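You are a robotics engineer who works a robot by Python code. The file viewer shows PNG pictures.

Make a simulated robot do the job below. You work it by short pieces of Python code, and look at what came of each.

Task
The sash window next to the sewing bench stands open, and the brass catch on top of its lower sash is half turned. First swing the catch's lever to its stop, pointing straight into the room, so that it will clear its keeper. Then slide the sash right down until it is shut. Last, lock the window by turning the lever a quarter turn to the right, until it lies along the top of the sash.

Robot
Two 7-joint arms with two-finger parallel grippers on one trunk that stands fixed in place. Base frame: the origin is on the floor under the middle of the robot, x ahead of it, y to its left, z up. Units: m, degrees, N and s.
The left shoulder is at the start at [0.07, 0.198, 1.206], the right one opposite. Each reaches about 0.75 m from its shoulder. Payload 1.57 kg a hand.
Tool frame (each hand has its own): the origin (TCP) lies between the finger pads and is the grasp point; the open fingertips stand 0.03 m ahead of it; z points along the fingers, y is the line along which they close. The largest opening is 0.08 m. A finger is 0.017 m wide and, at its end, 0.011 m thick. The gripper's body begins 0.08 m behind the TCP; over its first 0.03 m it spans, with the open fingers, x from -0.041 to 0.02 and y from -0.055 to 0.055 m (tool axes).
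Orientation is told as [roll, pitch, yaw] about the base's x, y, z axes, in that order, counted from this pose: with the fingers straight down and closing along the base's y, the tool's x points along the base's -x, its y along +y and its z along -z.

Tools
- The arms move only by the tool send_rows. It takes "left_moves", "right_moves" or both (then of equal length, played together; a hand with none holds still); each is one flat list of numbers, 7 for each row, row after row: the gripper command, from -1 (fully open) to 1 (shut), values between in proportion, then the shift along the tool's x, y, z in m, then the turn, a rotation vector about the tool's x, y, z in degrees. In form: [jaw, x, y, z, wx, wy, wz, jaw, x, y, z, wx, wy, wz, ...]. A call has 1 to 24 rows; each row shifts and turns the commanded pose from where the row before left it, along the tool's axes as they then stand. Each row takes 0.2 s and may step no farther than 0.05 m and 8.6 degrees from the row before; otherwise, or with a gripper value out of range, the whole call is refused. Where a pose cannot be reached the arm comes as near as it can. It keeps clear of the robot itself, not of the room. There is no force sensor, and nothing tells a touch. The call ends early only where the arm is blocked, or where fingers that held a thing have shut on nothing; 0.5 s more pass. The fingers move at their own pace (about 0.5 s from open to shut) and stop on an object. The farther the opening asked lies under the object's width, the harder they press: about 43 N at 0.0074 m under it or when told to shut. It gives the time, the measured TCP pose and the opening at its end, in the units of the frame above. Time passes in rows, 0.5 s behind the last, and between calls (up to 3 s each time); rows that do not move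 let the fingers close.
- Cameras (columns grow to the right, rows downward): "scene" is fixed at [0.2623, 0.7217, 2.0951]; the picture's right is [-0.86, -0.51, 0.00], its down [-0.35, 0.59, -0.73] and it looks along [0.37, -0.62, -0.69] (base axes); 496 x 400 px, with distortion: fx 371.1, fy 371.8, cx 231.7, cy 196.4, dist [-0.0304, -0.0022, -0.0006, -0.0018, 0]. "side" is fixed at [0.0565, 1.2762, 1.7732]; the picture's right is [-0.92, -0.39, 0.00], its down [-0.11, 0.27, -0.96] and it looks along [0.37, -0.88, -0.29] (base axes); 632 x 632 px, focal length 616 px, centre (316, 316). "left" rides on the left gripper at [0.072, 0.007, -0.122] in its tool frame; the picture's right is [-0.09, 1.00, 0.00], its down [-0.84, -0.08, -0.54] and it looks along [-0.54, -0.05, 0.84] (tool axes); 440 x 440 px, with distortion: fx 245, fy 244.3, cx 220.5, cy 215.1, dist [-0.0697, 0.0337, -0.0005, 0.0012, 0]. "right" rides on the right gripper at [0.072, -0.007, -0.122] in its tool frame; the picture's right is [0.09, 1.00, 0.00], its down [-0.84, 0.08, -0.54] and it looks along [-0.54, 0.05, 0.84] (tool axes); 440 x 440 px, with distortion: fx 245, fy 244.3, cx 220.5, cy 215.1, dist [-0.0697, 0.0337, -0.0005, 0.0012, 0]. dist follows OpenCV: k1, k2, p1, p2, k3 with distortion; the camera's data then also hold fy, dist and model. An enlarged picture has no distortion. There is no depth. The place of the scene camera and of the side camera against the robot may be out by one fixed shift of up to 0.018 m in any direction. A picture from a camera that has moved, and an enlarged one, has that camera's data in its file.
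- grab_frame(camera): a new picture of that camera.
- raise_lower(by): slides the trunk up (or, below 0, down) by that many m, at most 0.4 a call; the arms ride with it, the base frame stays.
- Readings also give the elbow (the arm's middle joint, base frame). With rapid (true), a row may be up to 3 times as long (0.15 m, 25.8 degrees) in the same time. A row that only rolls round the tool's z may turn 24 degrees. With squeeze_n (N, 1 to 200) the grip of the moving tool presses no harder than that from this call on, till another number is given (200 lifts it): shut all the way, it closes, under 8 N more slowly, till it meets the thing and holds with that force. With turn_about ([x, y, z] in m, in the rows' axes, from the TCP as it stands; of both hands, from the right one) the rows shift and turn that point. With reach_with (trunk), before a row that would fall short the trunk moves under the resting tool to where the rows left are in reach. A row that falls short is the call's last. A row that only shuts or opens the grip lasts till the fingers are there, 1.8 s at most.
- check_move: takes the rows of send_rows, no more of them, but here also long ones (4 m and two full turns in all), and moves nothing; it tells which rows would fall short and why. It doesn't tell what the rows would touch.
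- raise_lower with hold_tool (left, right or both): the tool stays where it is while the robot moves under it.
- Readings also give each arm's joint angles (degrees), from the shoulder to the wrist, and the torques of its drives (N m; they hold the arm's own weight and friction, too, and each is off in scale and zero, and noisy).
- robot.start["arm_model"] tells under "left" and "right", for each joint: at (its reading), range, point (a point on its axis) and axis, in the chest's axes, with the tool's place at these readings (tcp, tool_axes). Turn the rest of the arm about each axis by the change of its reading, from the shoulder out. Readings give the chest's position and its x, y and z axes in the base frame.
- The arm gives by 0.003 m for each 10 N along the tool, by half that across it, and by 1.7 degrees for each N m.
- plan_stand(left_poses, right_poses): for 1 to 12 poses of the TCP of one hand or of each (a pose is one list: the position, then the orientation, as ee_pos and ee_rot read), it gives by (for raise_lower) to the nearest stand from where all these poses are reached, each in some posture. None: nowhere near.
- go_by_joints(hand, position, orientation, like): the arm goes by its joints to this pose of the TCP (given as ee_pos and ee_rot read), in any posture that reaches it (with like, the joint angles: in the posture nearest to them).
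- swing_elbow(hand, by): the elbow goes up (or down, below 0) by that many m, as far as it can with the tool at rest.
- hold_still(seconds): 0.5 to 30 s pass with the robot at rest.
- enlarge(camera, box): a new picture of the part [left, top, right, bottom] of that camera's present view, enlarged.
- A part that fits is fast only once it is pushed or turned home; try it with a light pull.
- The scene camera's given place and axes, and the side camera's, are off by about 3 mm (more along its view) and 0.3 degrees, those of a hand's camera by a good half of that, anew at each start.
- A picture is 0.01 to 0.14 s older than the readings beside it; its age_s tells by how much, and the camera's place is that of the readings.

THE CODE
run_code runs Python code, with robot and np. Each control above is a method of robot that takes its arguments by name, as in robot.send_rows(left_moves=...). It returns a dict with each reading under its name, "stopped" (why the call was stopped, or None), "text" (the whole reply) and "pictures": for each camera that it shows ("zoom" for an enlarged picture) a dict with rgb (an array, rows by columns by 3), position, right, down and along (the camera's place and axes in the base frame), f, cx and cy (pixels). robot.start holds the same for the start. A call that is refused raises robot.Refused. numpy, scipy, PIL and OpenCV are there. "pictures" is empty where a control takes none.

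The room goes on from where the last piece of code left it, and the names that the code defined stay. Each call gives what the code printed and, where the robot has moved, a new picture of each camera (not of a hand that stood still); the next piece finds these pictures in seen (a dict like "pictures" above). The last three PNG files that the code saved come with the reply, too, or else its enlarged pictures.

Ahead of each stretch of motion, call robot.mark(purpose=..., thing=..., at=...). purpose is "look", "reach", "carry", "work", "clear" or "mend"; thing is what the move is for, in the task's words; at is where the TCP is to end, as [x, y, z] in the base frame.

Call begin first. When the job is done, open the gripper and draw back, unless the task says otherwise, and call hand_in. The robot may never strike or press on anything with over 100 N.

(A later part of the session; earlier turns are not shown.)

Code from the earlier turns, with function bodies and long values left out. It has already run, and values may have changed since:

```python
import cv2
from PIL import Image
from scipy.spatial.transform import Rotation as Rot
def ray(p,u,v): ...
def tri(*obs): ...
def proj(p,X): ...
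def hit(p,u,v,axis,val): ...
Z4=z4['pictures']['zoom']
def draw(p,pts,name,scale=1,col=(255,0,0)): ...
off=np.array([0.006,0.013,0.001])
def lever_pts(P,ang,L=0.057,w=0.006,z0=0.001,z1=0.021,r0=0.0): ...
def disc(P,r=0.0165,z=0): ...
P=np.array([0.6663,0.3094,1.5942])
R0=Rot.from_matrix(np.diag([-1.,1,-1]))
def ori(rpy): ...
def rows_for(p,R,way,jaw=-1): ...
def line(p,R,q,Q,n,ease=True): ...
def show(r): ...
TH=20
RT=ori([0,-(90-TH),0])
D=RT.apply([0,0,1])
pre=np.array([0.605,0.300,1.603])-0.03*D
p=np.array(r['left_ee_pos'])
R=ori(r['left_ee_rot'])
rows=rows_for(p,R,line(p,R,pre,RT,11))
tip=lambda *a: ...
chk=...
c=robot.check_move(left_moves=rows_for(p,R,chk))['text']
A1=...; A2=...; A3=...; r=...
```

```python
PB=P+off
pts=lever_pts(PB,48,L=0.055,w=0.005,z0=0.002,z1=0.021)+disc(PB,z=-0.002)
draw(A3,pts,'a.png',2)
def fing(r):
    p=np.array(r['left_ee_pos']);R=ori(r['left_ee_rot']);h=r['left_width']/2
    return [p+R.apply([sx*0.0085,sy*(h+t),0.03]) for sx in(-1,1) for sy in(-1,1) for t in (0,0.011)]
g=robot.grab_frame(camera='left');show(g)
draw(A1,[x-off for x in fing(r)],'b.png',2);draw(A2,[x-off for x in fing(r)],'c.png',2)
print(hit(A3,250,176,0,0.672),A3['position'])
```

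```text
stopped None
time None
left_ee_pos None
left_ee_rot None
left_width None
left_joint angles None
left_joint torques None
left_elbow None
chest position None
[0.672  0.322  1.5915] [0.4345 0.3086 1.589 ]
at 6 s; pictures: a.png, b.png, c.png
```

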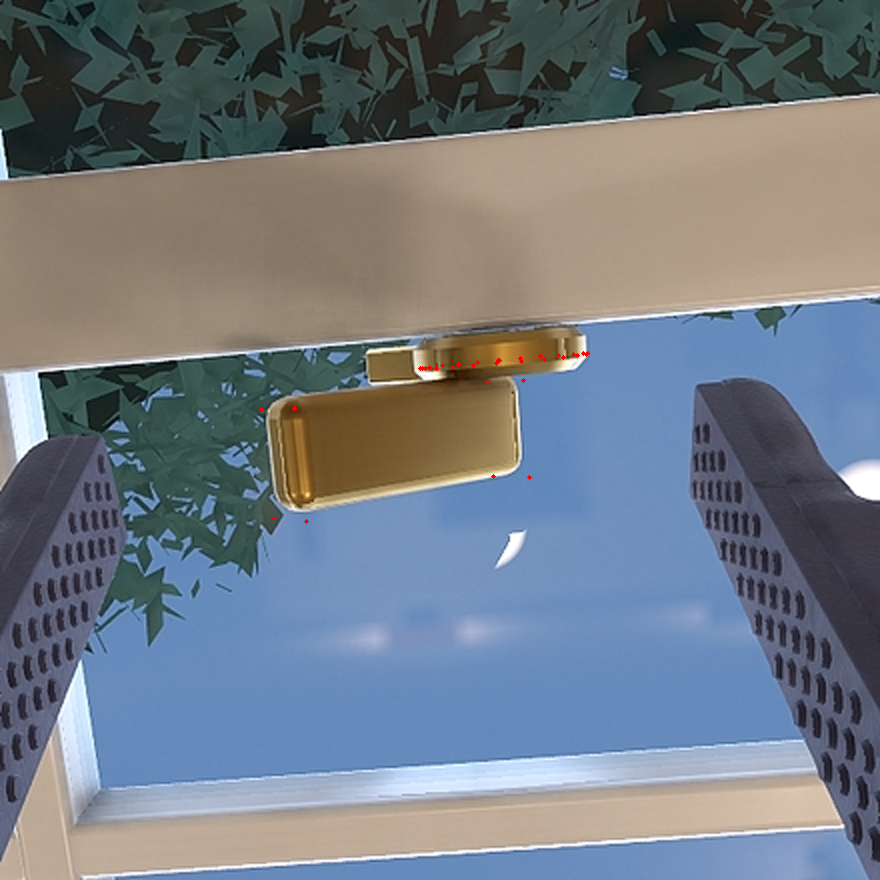

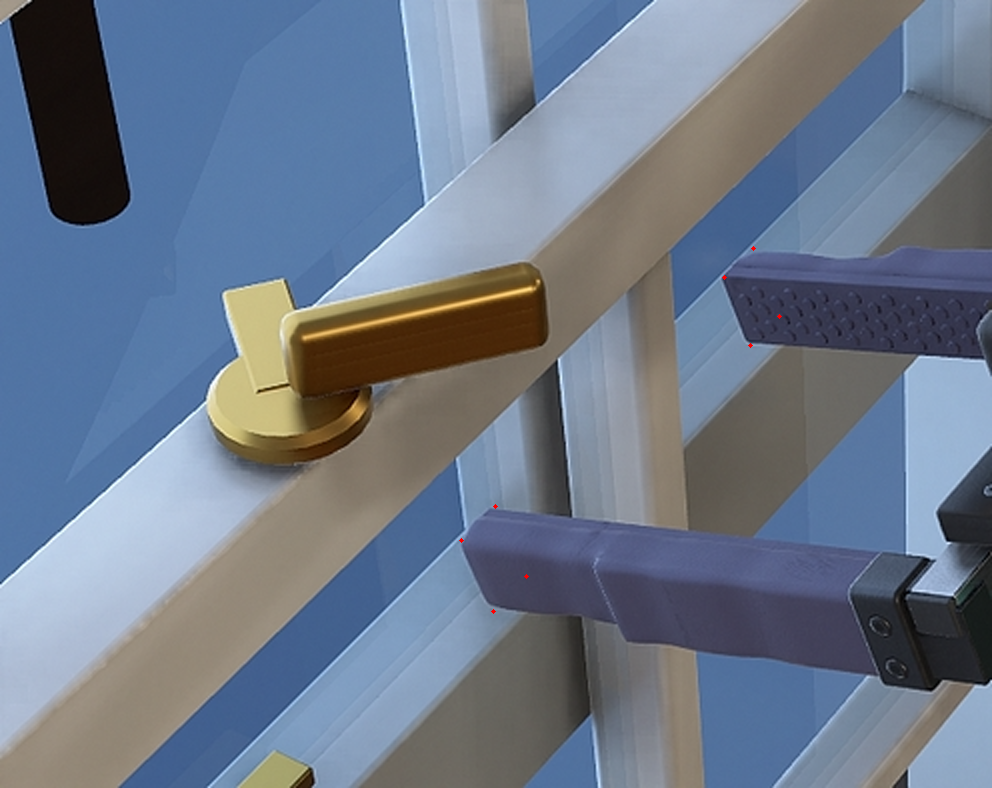

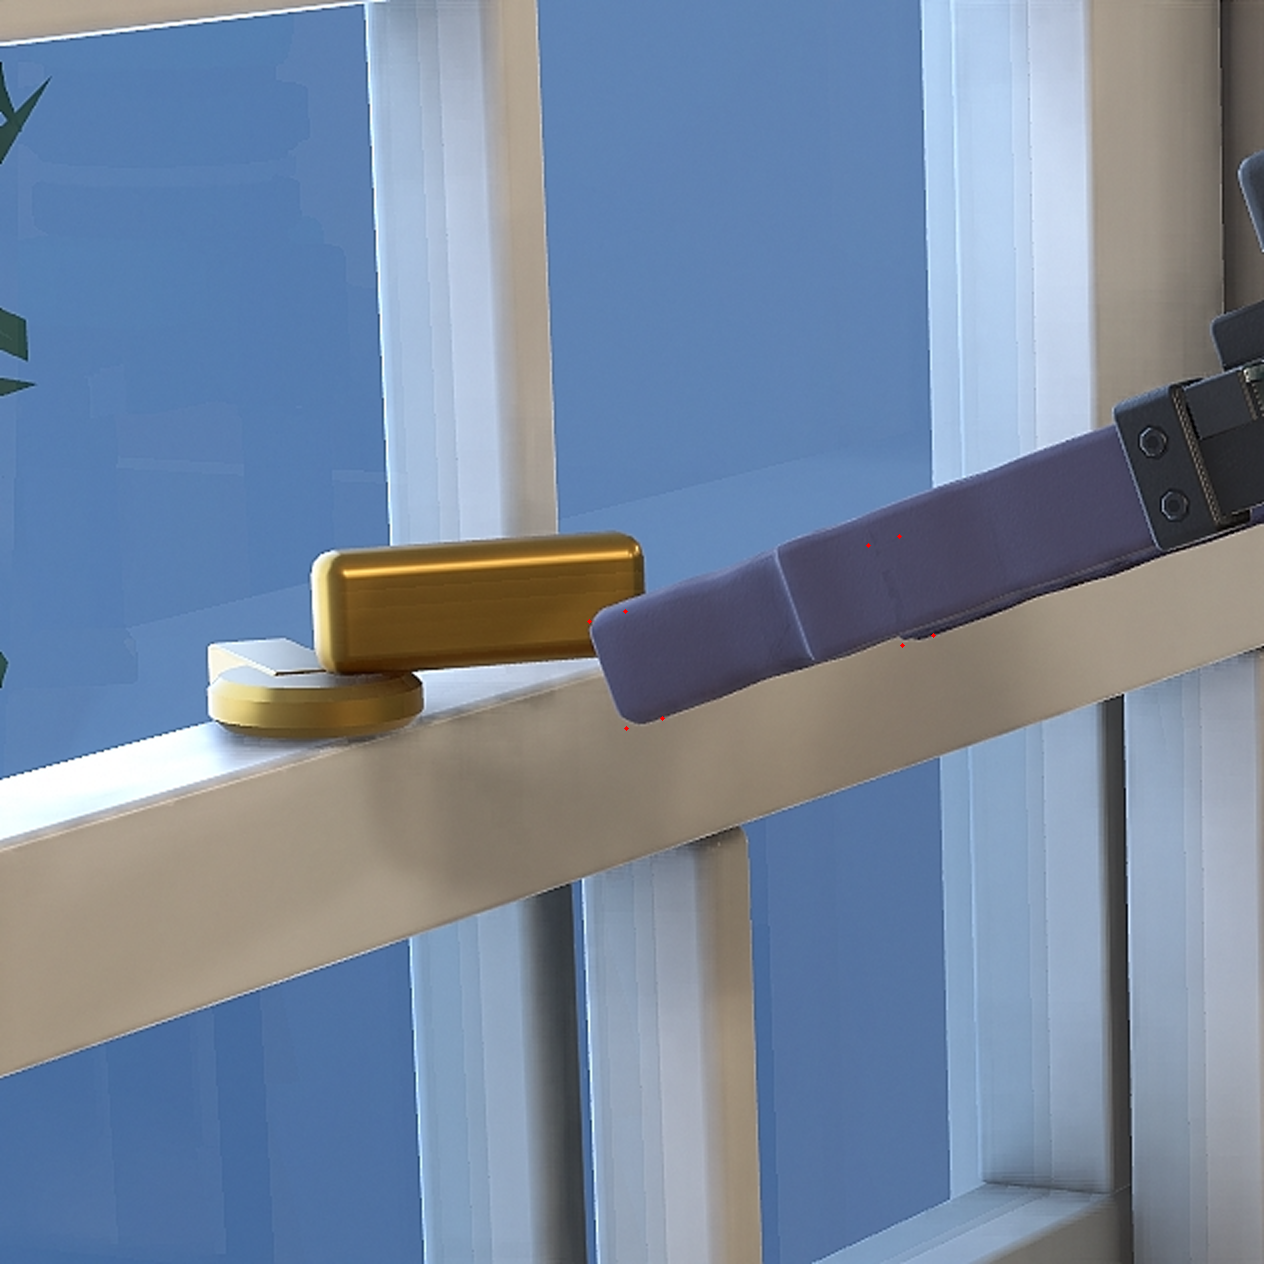

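```python
cp=np.array([0.575,0.3005,1.615]);cR=RT
def go(way,jaw=-1,**k):
    global cp,cR
    r=robot.send_rows(left_moves=rows_for(cp,cR,way,jaw),**k)
    cp,cR=np.array(way[-1][0]),way[-1][1]
    show(r);print('cmd',cp.round(4),'err',(np.array(r['left_ee_pos'])-cp).round(4))
    return r
PV=np.array([0.672,0.322])
def swing(a):
    a=np.radians(a);c=PV+0.053*np.array([-np.cos(a),-np.sin(a)])+0.005*np.array([np.sin(a),-np.cos(a)])
    return tip(c[0]+0.011,c[1]+0.04,1.603)
way=[tip(0.622,0.303,1.604),tip(0.642,0.307,1.603),tip(0.651,0.315,1.603)]+[swing(a) for a in(42,34,26,18,11,5,1,-1.5)]
robot.mark(purpose='work',thing="the catch's lever",at=[float(x) for x in way[-1][0]])
r=go(way)
A1=robot.enlarge(camera='scene',box=[135,155,215,225])['pictures']['zoom']
A2=robot.enlarge(camera='side',box=[185,170,295,280])['pictures']['zoom']
A3=robot.enlarge(camera='left',box=[100,90,280,270])['pictures']['zoom']
pts=lever_pts(PB,0,L=0.055,w=0.005,z0=0.001,z1=0.020)
draw(A1,[x-off for x in pts],'a.png',2);draw(A2,[x-off for x in pts],'b.png',1);draw(A3,pts,'c.png',2)
```

```text
stopped None
time 8.1
left_ee_pos [0.6032, 0.3552, 1.6136]
left_ee_rot [0.2, -69.8, -0.5]
left_width 0.0799
left_joint angles [142.9, 53.3, -104.1, 75.4, 86.5, -60.5, 24.2]
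left_joint torques [11.32, -4.52, 7.56, -0.72, -1.48, 0.62, -0.02]
left_elbow [0.1783, 0.3834, 1.4905]
chest position [0.0032, -0.0003, 1.3564]
cmd [0.6017 0.3584 1.6133] err [ 0.0015 -0.0032  0.0003]
at 8 s; pictures: scene, left, side, a.png, b.png, c.png
```

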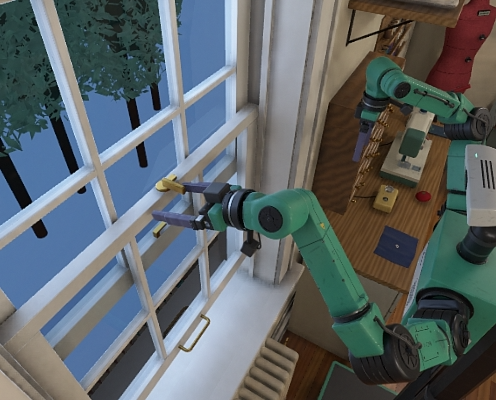

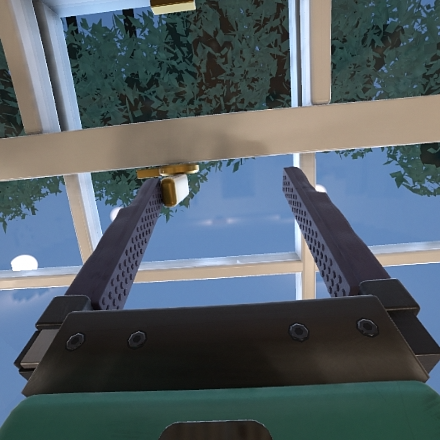

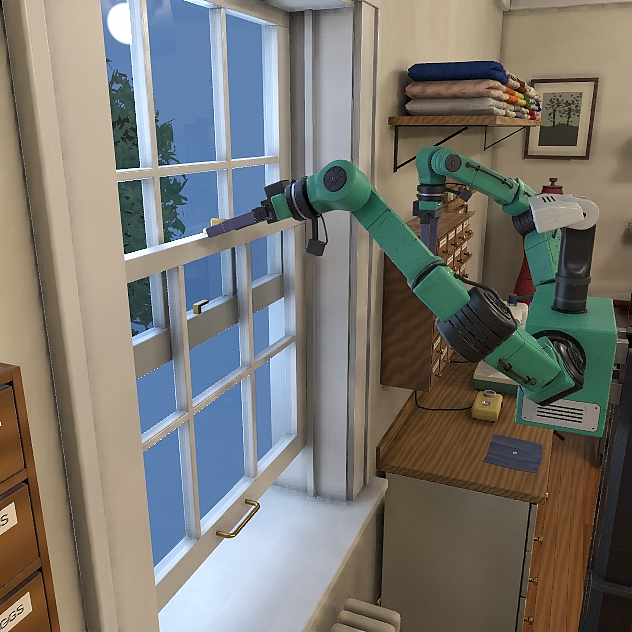

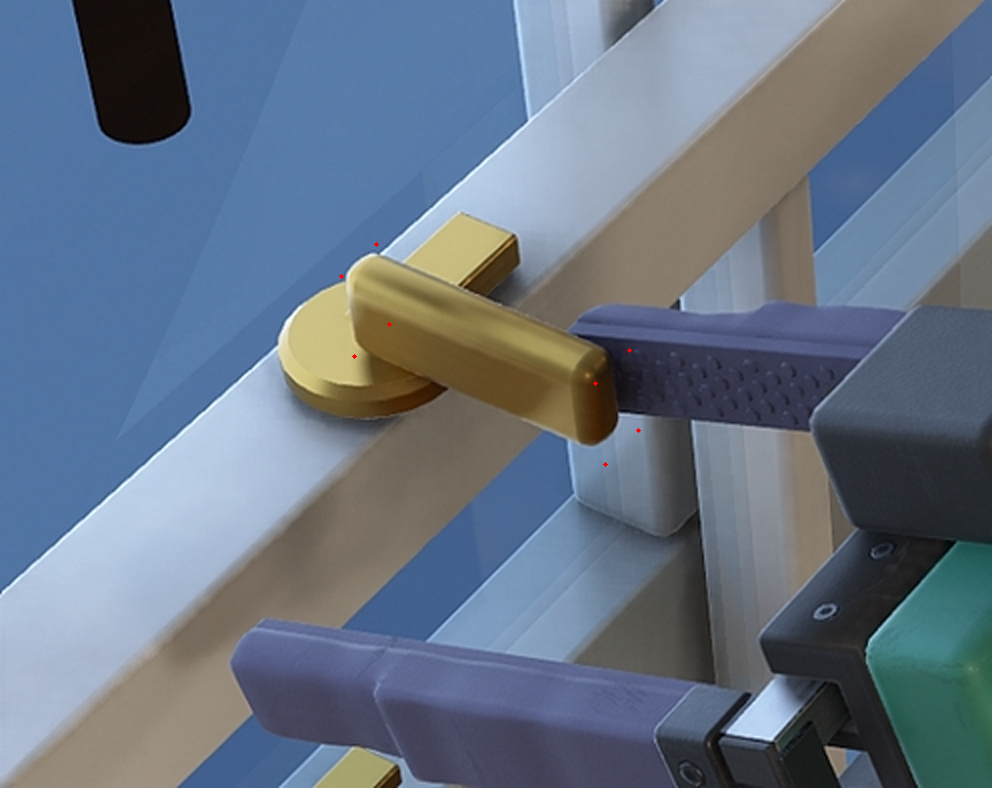

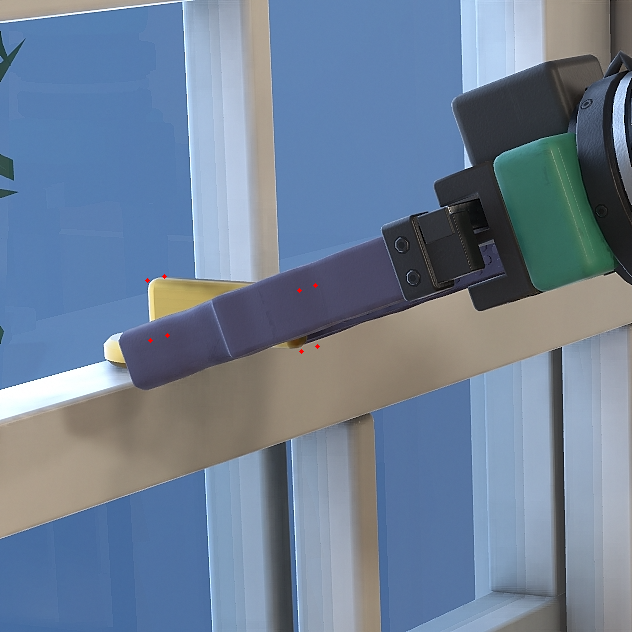

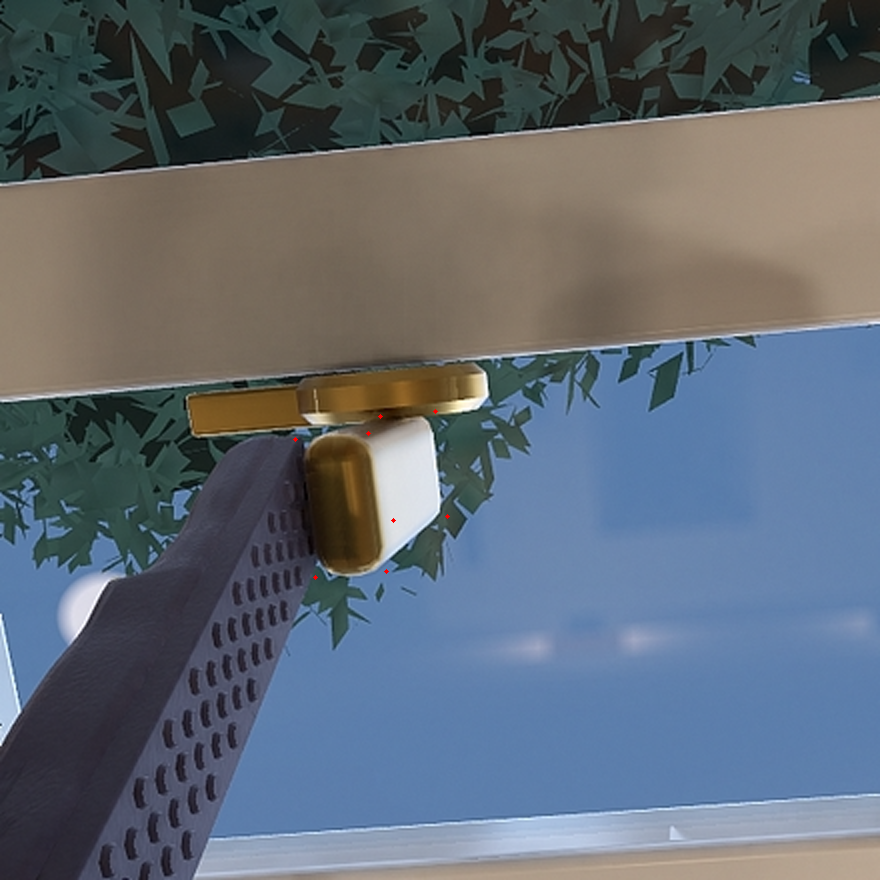

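```python
B1=robot.enlarge(camera='scene',box=[148,166,198,206])['pictures']['zoom']
def topview(p,z,x0,x1,y0,y1,s=10000,o=off):
    xs=np.arange(x1,x0,-1/s);ys=np.arange(y1,y0,-1/s)
    Y,X=np.meshgrid(ys,xs)
    W=np.stack([X,Y,np.full_like(X,z)],-1)-o-p['position']
    u=p['cx']+p['f']*(W@p['right'])/(W@p['along']);v=p['cy']+p['f']*(W@p['down'])/(W@p['along'])
    im=cv2.remap(np.ascontiguousarray(p['rgb']),u.astype('f'),v.astype('f'),cv2.INTER_CUBIC)
    ov=im.copy()
    for i in range(0,im.shape[0],s//100): ov[i]=(255,0,0)
    for j in range(0,im.shape[1],s//100): ov[:,j]=(255,0,0)
    return cv2.addWeighted(im,.6,ov,.4,0)
Image.fromarray(topview(B1,1.596,0.61,0.71,0.27,0.36)).save('a.png')
Image.fromarray(topview(B1,1.613,0.61,0.71,0.27,0.36)).save('b.png')
# joint-torque based force estimate
M=robot.start['arm_model']['left']
def fk(q):
    Rm=np.eye(3);t=np.zeros(3);ax=[];pt=[]
    for i in range(7):
        a=np.array(M['axis'][i]);p0=np.array(M['point'][i])
        ax.append(Rm@a);pt.append(Rm@p0+t)
        Ri=Rot.from_rotvec(a/np.linalg.norm(a)*np.radians(q[i]-M['at'][i])).as_matrix()
        t=t+Rm@(p0-Ri@p0);Rm=Rm@Ri
    return Rm@np.array(M['tcp'])+t,np.array(ax),np.array(pt)
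tcp,ax,pt=fk(r['left_joint angles']);print(tcp+r['chest position'])
c=tcp+0.02*D+[0,-0.04,0]
print(np.cross(ax,c-pt).round(3))
```

```text
[0.59763324 0.35767715 1.61539537]
[[-0.252  0.     0.546]
 [-0.072  0.53  -0.096]
 [-0.145 -0.17   0.395]
 [-0.03  -0.402 -0.106]
 [-0.013 -0.171 -0.089]
 [ 0.055 -0.095  0.203]
 [ 0.014 -0.     0.038]]
at 8 s; pictures: a.png, b.png
```

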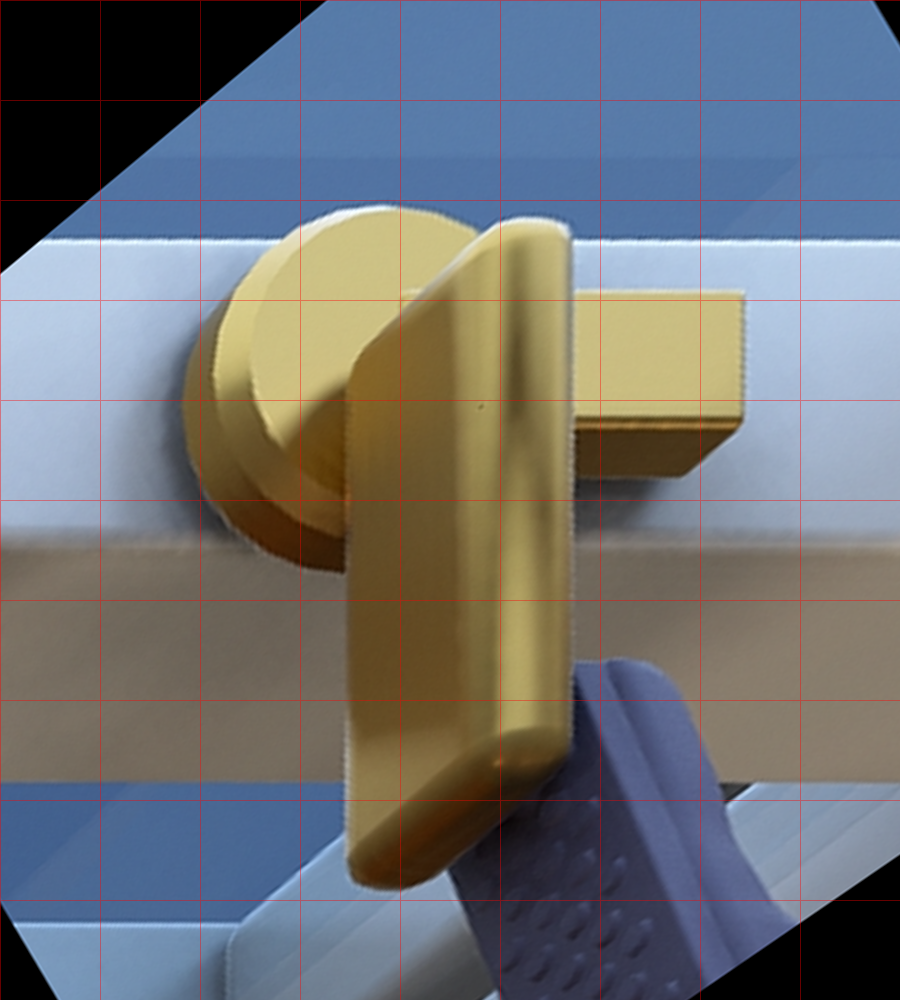

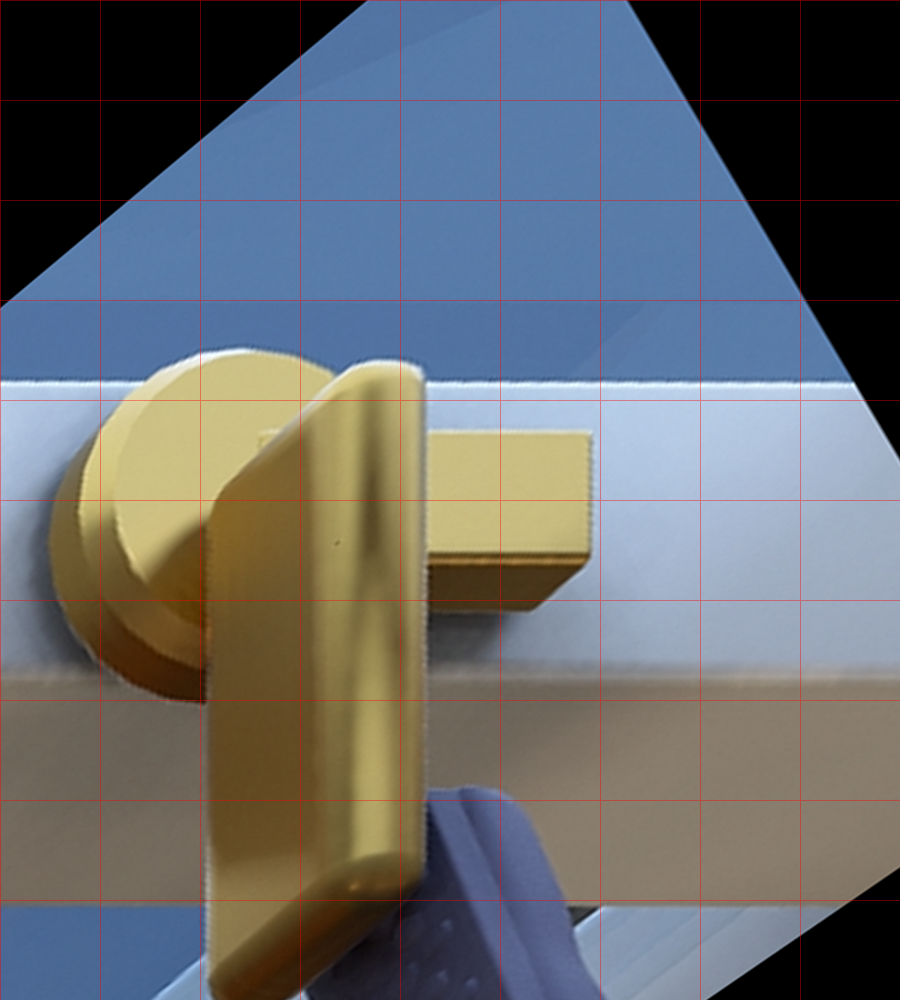

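```python
print('sash bottom',hit(Z4,436,222,0,0.6565),hit(Z4,75,632,0,0.6565))
way=[tip(0.634,0.348,1.604),tip(0.646,0.328,1.605),tip(0.662,0.315,1.605),tip(0.676,0.312,1.603),tip(0.681,0.312,1.599),tip(0.681,0.312,1.595),tip(0.681,0.312,1.591),tip(0.681,0.312,1.585),tip(0.681,0.312,1.578),tip(0.681,0.312,1.570)]
robot.mark(purpose='work',thing="the lower sash",at=[float(x) for x in tip(0.681,0.312,1.44)[0]])
r=go(way)
A1=robot.enlarge(camera='scene',box=[135,155,215,225])['pictures']['zoom']
A2=robot.enlarge(camera='side',box=[170,185,280,295])['pictures']['zoom']
```

```text
sash bottom [0.6565 0.1924 0.9482] [0.6565 0.4104 0.9489]
stopped None
time 10.6
left_ee_pos [0.6511, 0.3129, 1.5867]
left_ee_rot [0.0, -71.5, 0.1]
left_width 0.0799
left_joint angles [136.9, 46.5, -107.2, 73.9, 81.0, -52.1, 33.3]
left_joint torques [3.52, -3.43, 1.89, 1.6, 1.5, -1.62, -0.16]
left_elbow [0.2071, 0.3612, 1.4891]
chest position [0.0025, -0.0004, 1.3565]
cmd [0.6528 0.312  1.5803] err [-0.0017  0.0009  0.0064]
at 11 s; pictures: scene, left, side, 053_zoom.png, 054_zoom.png
```

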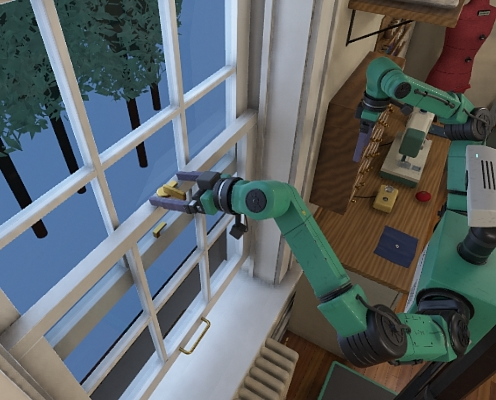

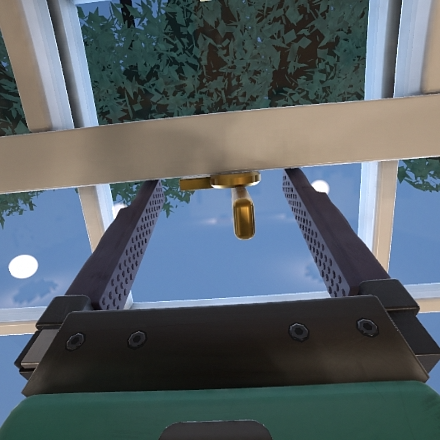

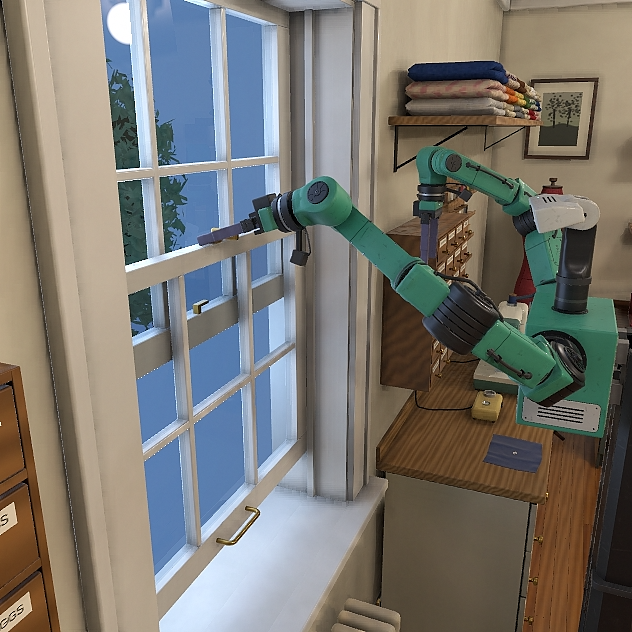

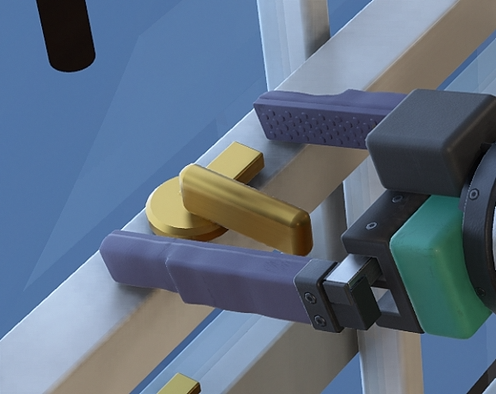

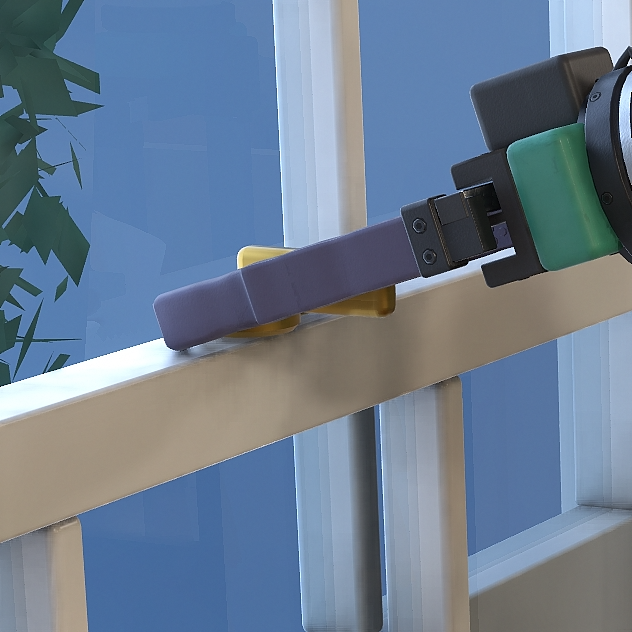

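```python
zs=[1.562,1.550,1.535,1.519,1.503,1.488,1.474,1.462,1.453,1.446,1.441,1.437,1.434]
r=go([tip(0.681,0.312,z) for z in zs])
A1=robot.enlarge(camera='scene',box=[140,200,220,270])['pictures']['zoom']
A2=robot.enlarge(camera='side',box=[170,260,280,370])['pictures']['zoom']
A4=robot.enlarge(camera='side',box=[170,470,330,630])['pictures']['zoom']
```

```text
stopped None
time 13.4
left_ee_pos [0.6512, 0.3114, 1.4548]
left_ee_rot [-0.1, -71.8, 0.3]
left_width 0.0799
left_joint angles [126.8, 63.1, -113.2, 98.4, 55.6, -41.9, 54.9]
left_joint torques [-0.06, -2.63, -1.08, 1.91, 2.09, -1.3, -0.09]
left_elbow [0.1855, 0.4091, 1.4293]
chest position [0.0014, -0.0, 1.3567]
cmd [0.6528 0.312  1.4443] err [-0.0016 -0.0006  0.0105]
at 13 s; pictures: scene, left, side, 057_zoom.png, 058_zoom.png, 059_zoom.png
```

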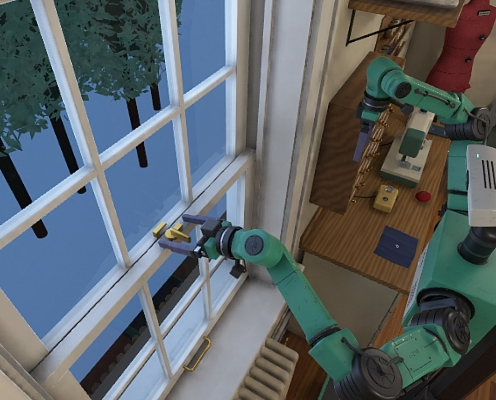

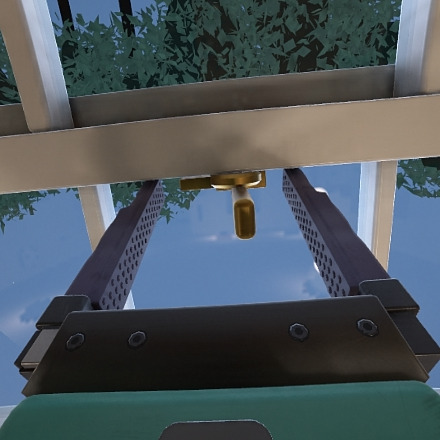

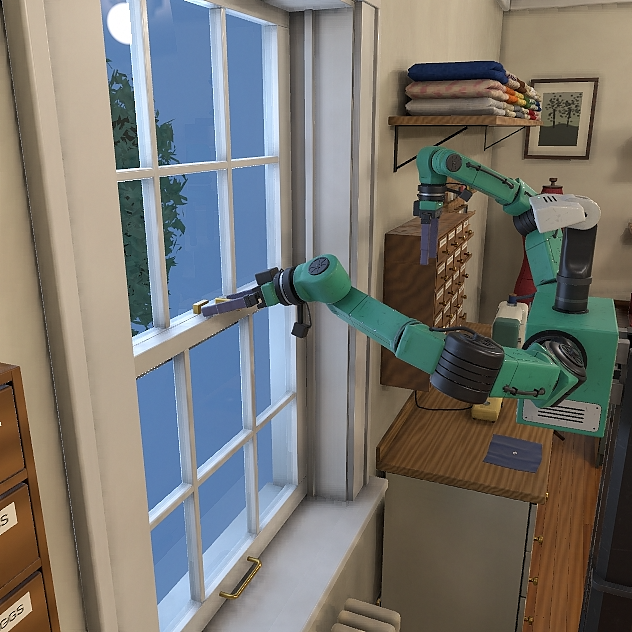

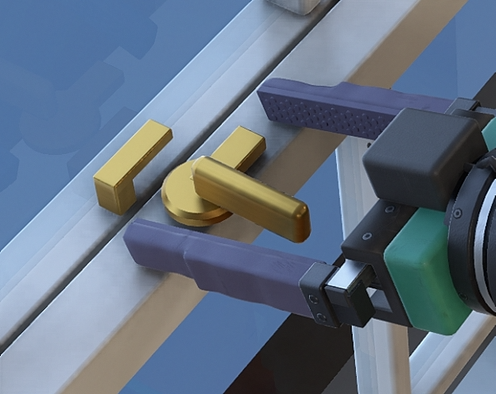

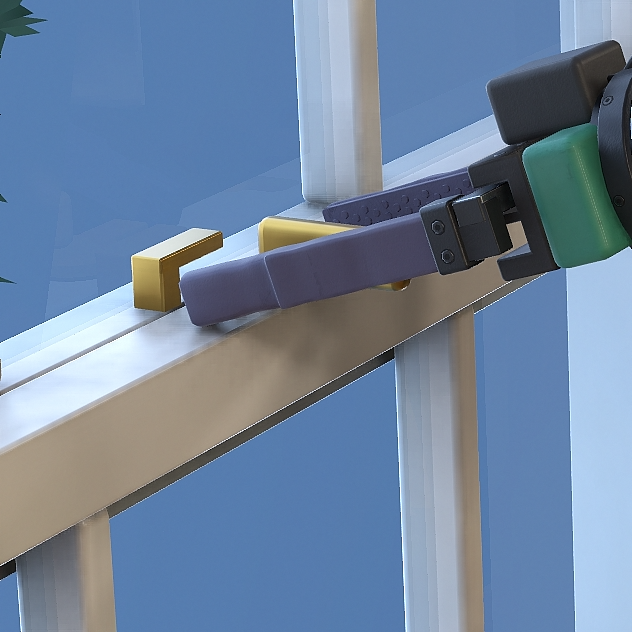

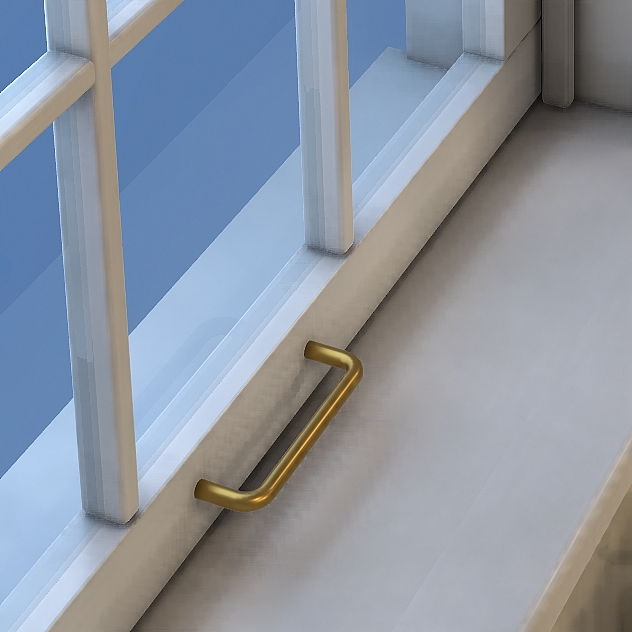

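```python
print('handle feet before',hit(Z4,356,219,1,0.2478),hit(Z4,153,442,1,0.368))
print('handle feet now',hit(A4,308,349,1,0.2478),hit(A4,199,489,1,0.368))
C1=robot.enlarge(camera='scene',box=[148,211,198,251])['pictures']['zoom']
C2=robot.enlarge(camera='side',box=[130,290,220,380])['pictures']['zoom']
C3=robot.enlarge(camera='left',box=[170,150,290,250])['pictures']['zoom']
C4=robot.enlarge(camera='side',box=[275,465,335,525])['pictures']['zoom']
Image.fromarray(topview(C1,1.596-0.152,0.61,0.72,0.27,0.36)).save('a.png')
Image.fromarray(np.hstack([C2['rgb'],C4['rgb']])).save('b.png')
Image.fromarray(C3['rgb']).resize((880,int(C3['rgb'].shape[0]*2))).save('c.png')
```

```text
handle feet before [0.6544 0.2478 0.9841] [0.6549 0.368  0.9837]
handle feet now [0.6542 0.2478 0.834 ] [0.6543 0.368  0.8335]
at 13 s; pictures: a.png, b.png, c.png
```

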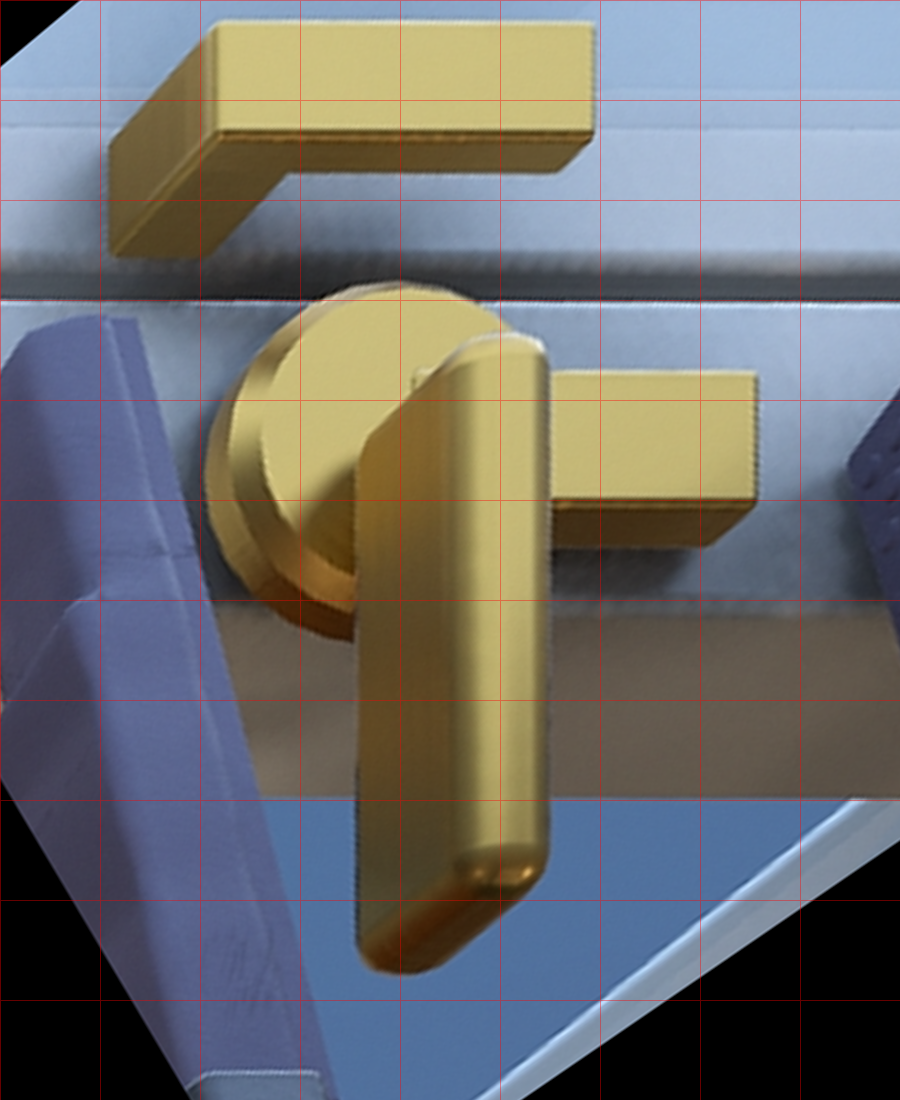

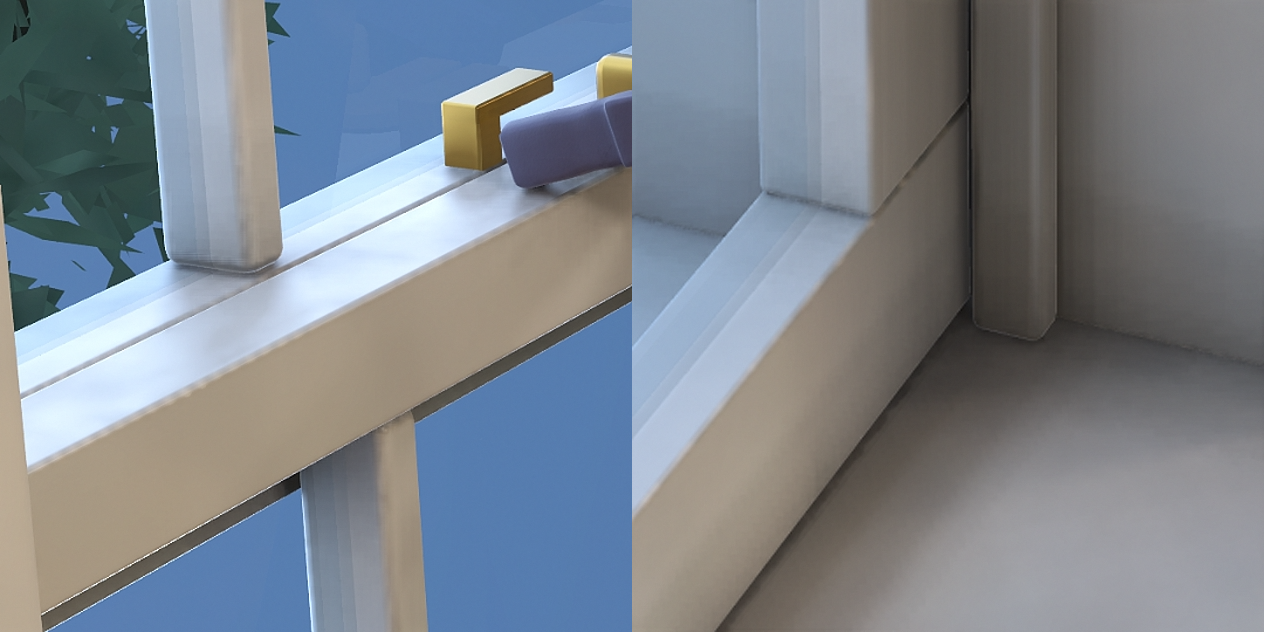

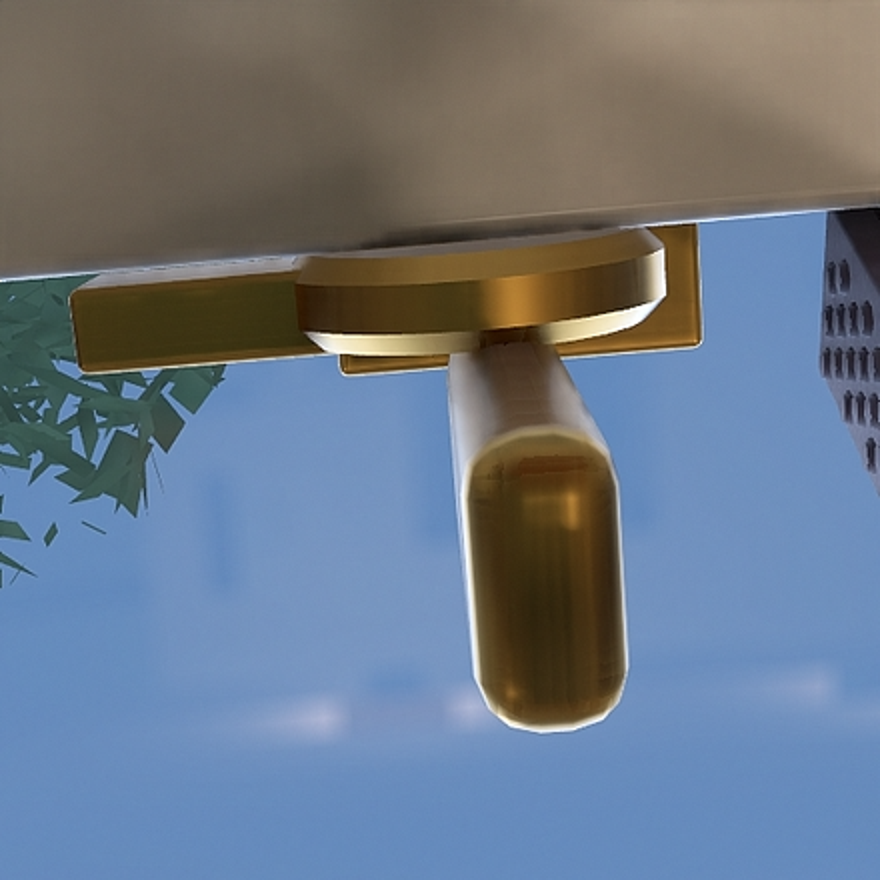

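```python
r=go([tip(0.681,0.312,z) for z in (1.4315,1.429)])
E2=robot.enlarge(camera='side',box=[130,290,220,380])['pictures']['zoom']
E4=robot.enlarge(camera='side',box=[275,465,335,525])['pictures']['zoom']
E5=robot.enlarge(camera='side',box=[170,470,330,630])['pictures']['zoom']
def shift(a,b,box):
    l,t,rr,bb=box
    ga=cv2.cvtColor(np.ascontiguousarray(a['rgb']),cv2.COLOR_RGB2GRAY).astype('f')[t:bb,l:rr];gb=cv2.cvtColor(np.ascontiguousarray(b['rgb']),cv2.COLOR_RGB2GRAY).astype('f')[t:bb,l:rr]
    W=np.eye(2,3,dtype='f');_,W=cv2.findTransformECC(ga,gb,W,cv2.MOTION_TRANSLATION,(3,200,1e-6),None,5);return W[:,2]
print(shift(A4,E5,(180,320,380,530)),A4['f'],shift(C4,E4,(90,90,320,300)),C4['f'])
Image.fromarray(np.hstack([E2['rgb'],E4['rgb']])).save('b.png')
```

```text
stopped None
time 14.1
left_ee_pos [0.651, 0.3114, 1.4545]
left_ee_rot [0.0, -72.6, 0.3]
left_width 0.0799
left_joint angles [126.1, 63.2, -113.2, 98.5, 53.9, -41.2, 56.1]
left_joint torques [-5.02, -2.4, -5.89, 3.19, 3.49, -1.91, -0.04]
left_elbow [0.1869, 0.4108, 1.4294]
chest position [-0.0001, -0.0001, 1.358]
cmd [0.6528 0.312  1.4393] err [-0.0018 -0.0006  0.0152]
[0.0042344  0.00105184] 2431.4 [-0.00825126  0.00390532] 6483.7
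at 14 s; pictures: scene, side, b.png
```

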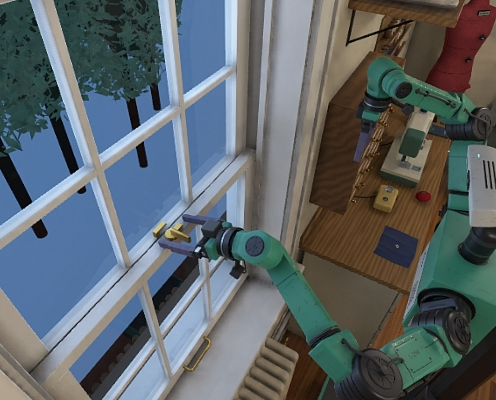

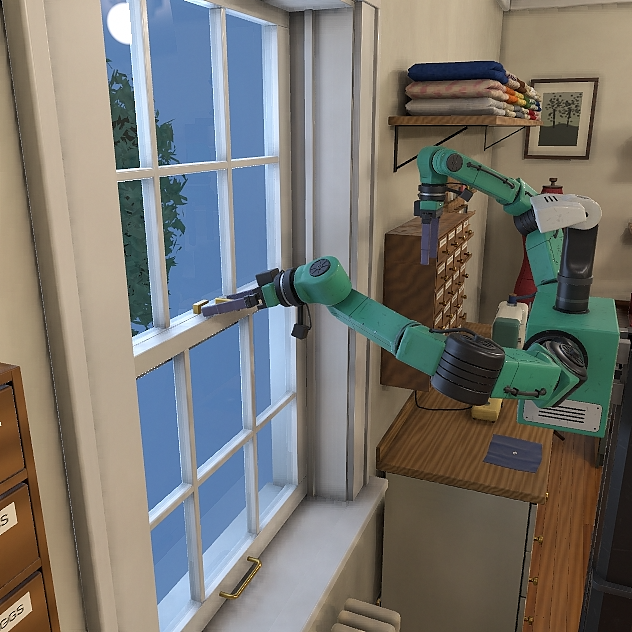

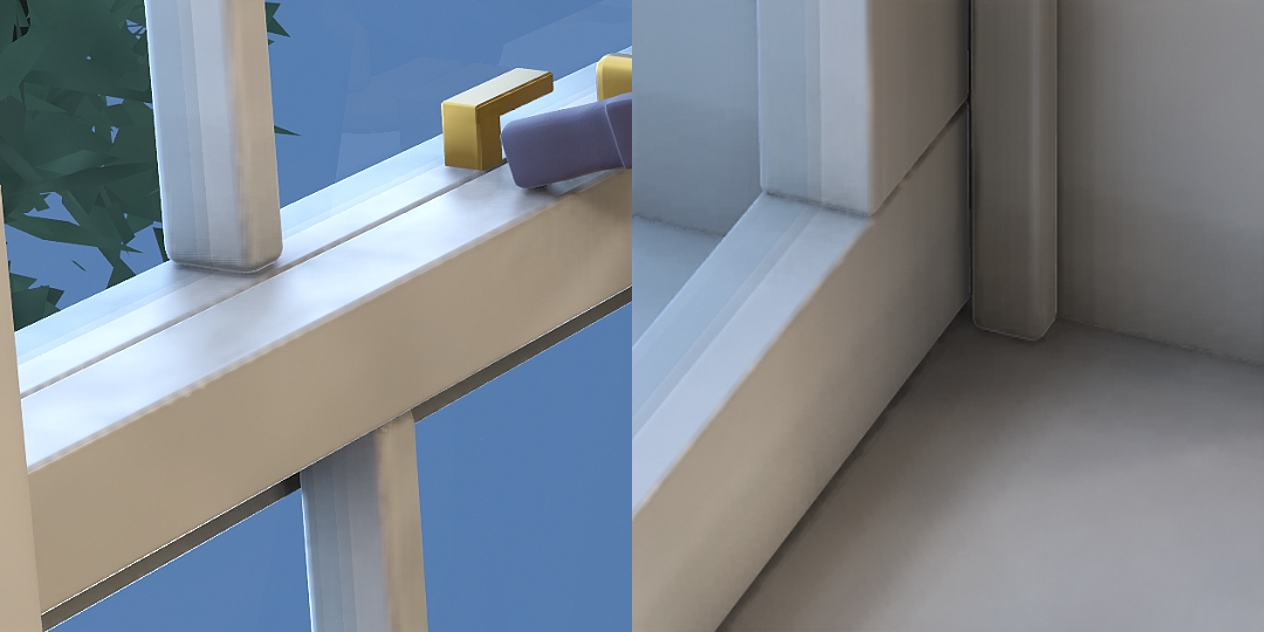

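```python
PV=np.array([0.6745,0.3215])
def lock(a):
    a=np.radians(a);c=PV+0.043*np.array([-np.cos(a),-np.sin(a)])+0.005*np.array([-np.sin(a),np.cos(a)])
    return tip(c[0]-0.0025,c[1]-0.04,1.452)
robot.mark(purpose='reach',thing="the catch's lever",at=[float(x) for x in lock(0)[0]])
r=go([tip(0.681,0.312,1.441),tip(0.679,0.312,1.451),tip(0.667,0.311,1.454),tip(0.648,0.306,1.453),tip(0.634,0.297,1.452),tip(0.630,0.290,1.452)])
if r['stopped'] is None and np.abs(np.array(r['left_ee_pos'])-cp).max()<0.004:
    robot.mark(purpose='work',thing="the catch's lever",at=[float(x) for x in lock(90)[0]])
    r=go([lock(a) for a in(3,12,22,32,42,51,58,63)])
A1=robot.enlarge(camera='scene',box=[140,200,220,270])['pictures']['zoom']
A2=robot.enlarge(camera='side',box=[170,260,280,370])['pictures']['zoom']
```

```text
stopped None
time 15.6
left_ee_pos [0.6036, 0.2881, 1.4613]
left_ee_rot [0.1, -70.0, -0.1]
left_width 0.0802
left_joint angles [133.0, 69.0, -112.9, 111.7, 57.0, -51.3, 56.6]
left_joint torques [11.43, -3.99, 10.02, -0.5, -1.12, 0.29, -0.03]
left_elbow [0.1591, 0.426, 1.4272]
chest position [0.0041, 0.0005, 1.3558]
cmd [0.6018 0.29   1.4623] err [ 0.0018 -0.0019 -0.001 ]
stopped None
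time 17.4
left_ee_pos [0.6201, 0.2449, 1.4613]
left_ee_rot [0.2, -70.0, -0.1]
left_width 0.0802
left_joint angles [131.8, 60.5, -113.9, 109.1, 54.1, -52.0, 64.5]
left_joint torques [11.7, -3.19, 10.1, -0.43, -1.35, 0.42, 0.03]
left_elbow [0.1853, 0.4047, 1.4449]
chest position [0.0032, 0.0007, 1.3555]
cmd [0.6198 0.2455 1.4623] err [ 0.0003 -0.0006 -0.001 ]
at 17 s; pictures: scene, left, side, 072_zoom.png, 073_zoom.png
```

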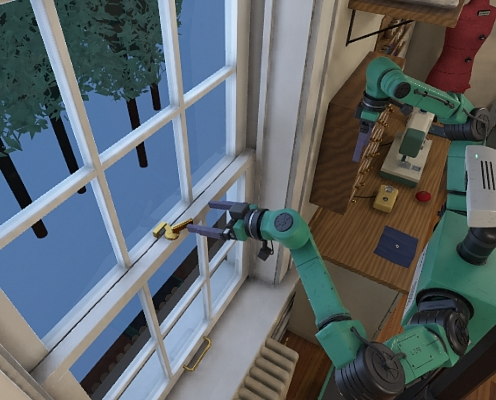

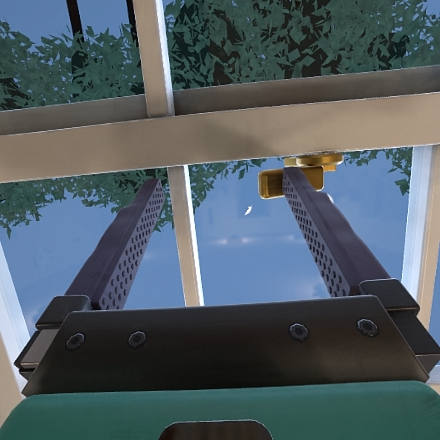

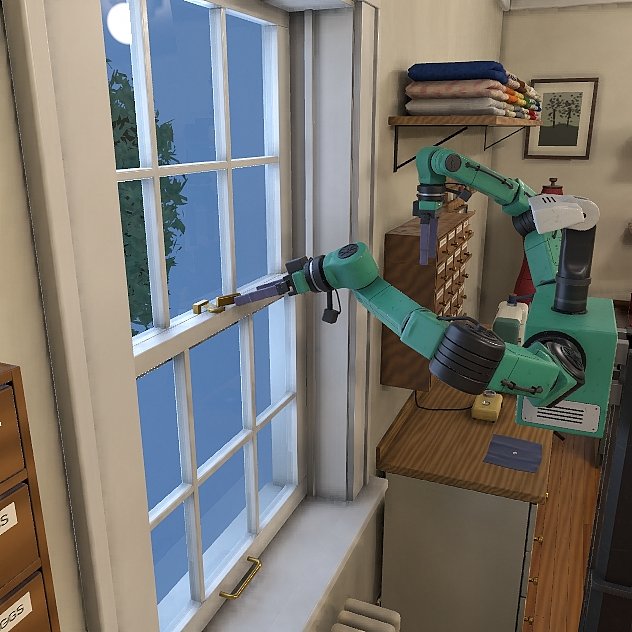

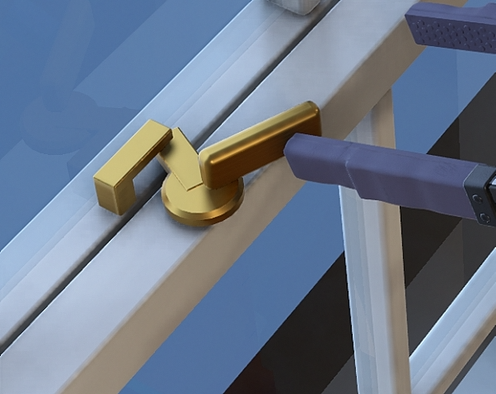

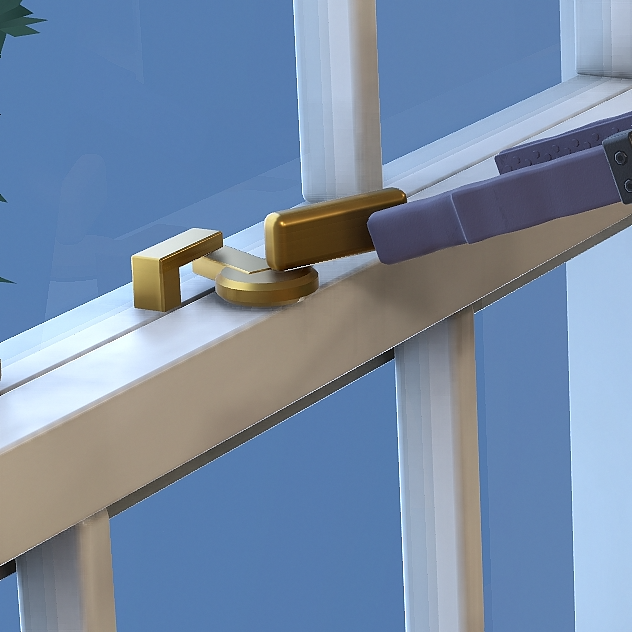

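```python
r=go([lock(a) for a in(69,76,82,87,90,91.5)])
C1=robot.enlarge(camera='scene',box=[148,206,198,246])['pictures']['zoom']
A2=robot.enlarge(camera='side',box=[170,260,280,370])['pictures']['zoom']
Image.fromarray(topview(C1,1.446,0.64,0.72,0.24,0.35)).save('a.png')
Image.fromarray(A2['rgb']).save('b.png')
```

```text
stopped None
time 18.8
left_ee_pos [0.6349, 0.2383, 1.4614]
left_ee_rot [-0.2, -69.8, 0.3]
left_width 0.0801
left_joint angles [129.7, 56.4, -113.4, 104.1, 54.3, -50.4, 64.8]
left_joint torques [12.91, -3.47, 10.55, -1.59, -1.75, 0.59, -0.13]
left_elbow [0.1998, 0.3934, 1.451]
chest position [0.0014, 0.0004, 1.3567]
cmd [0.6399 0.2384 1.4623] err [-0.005  -0.0001 -0.0009]
at 19 s; pictures: scene, left, side, a.png, b.png
```

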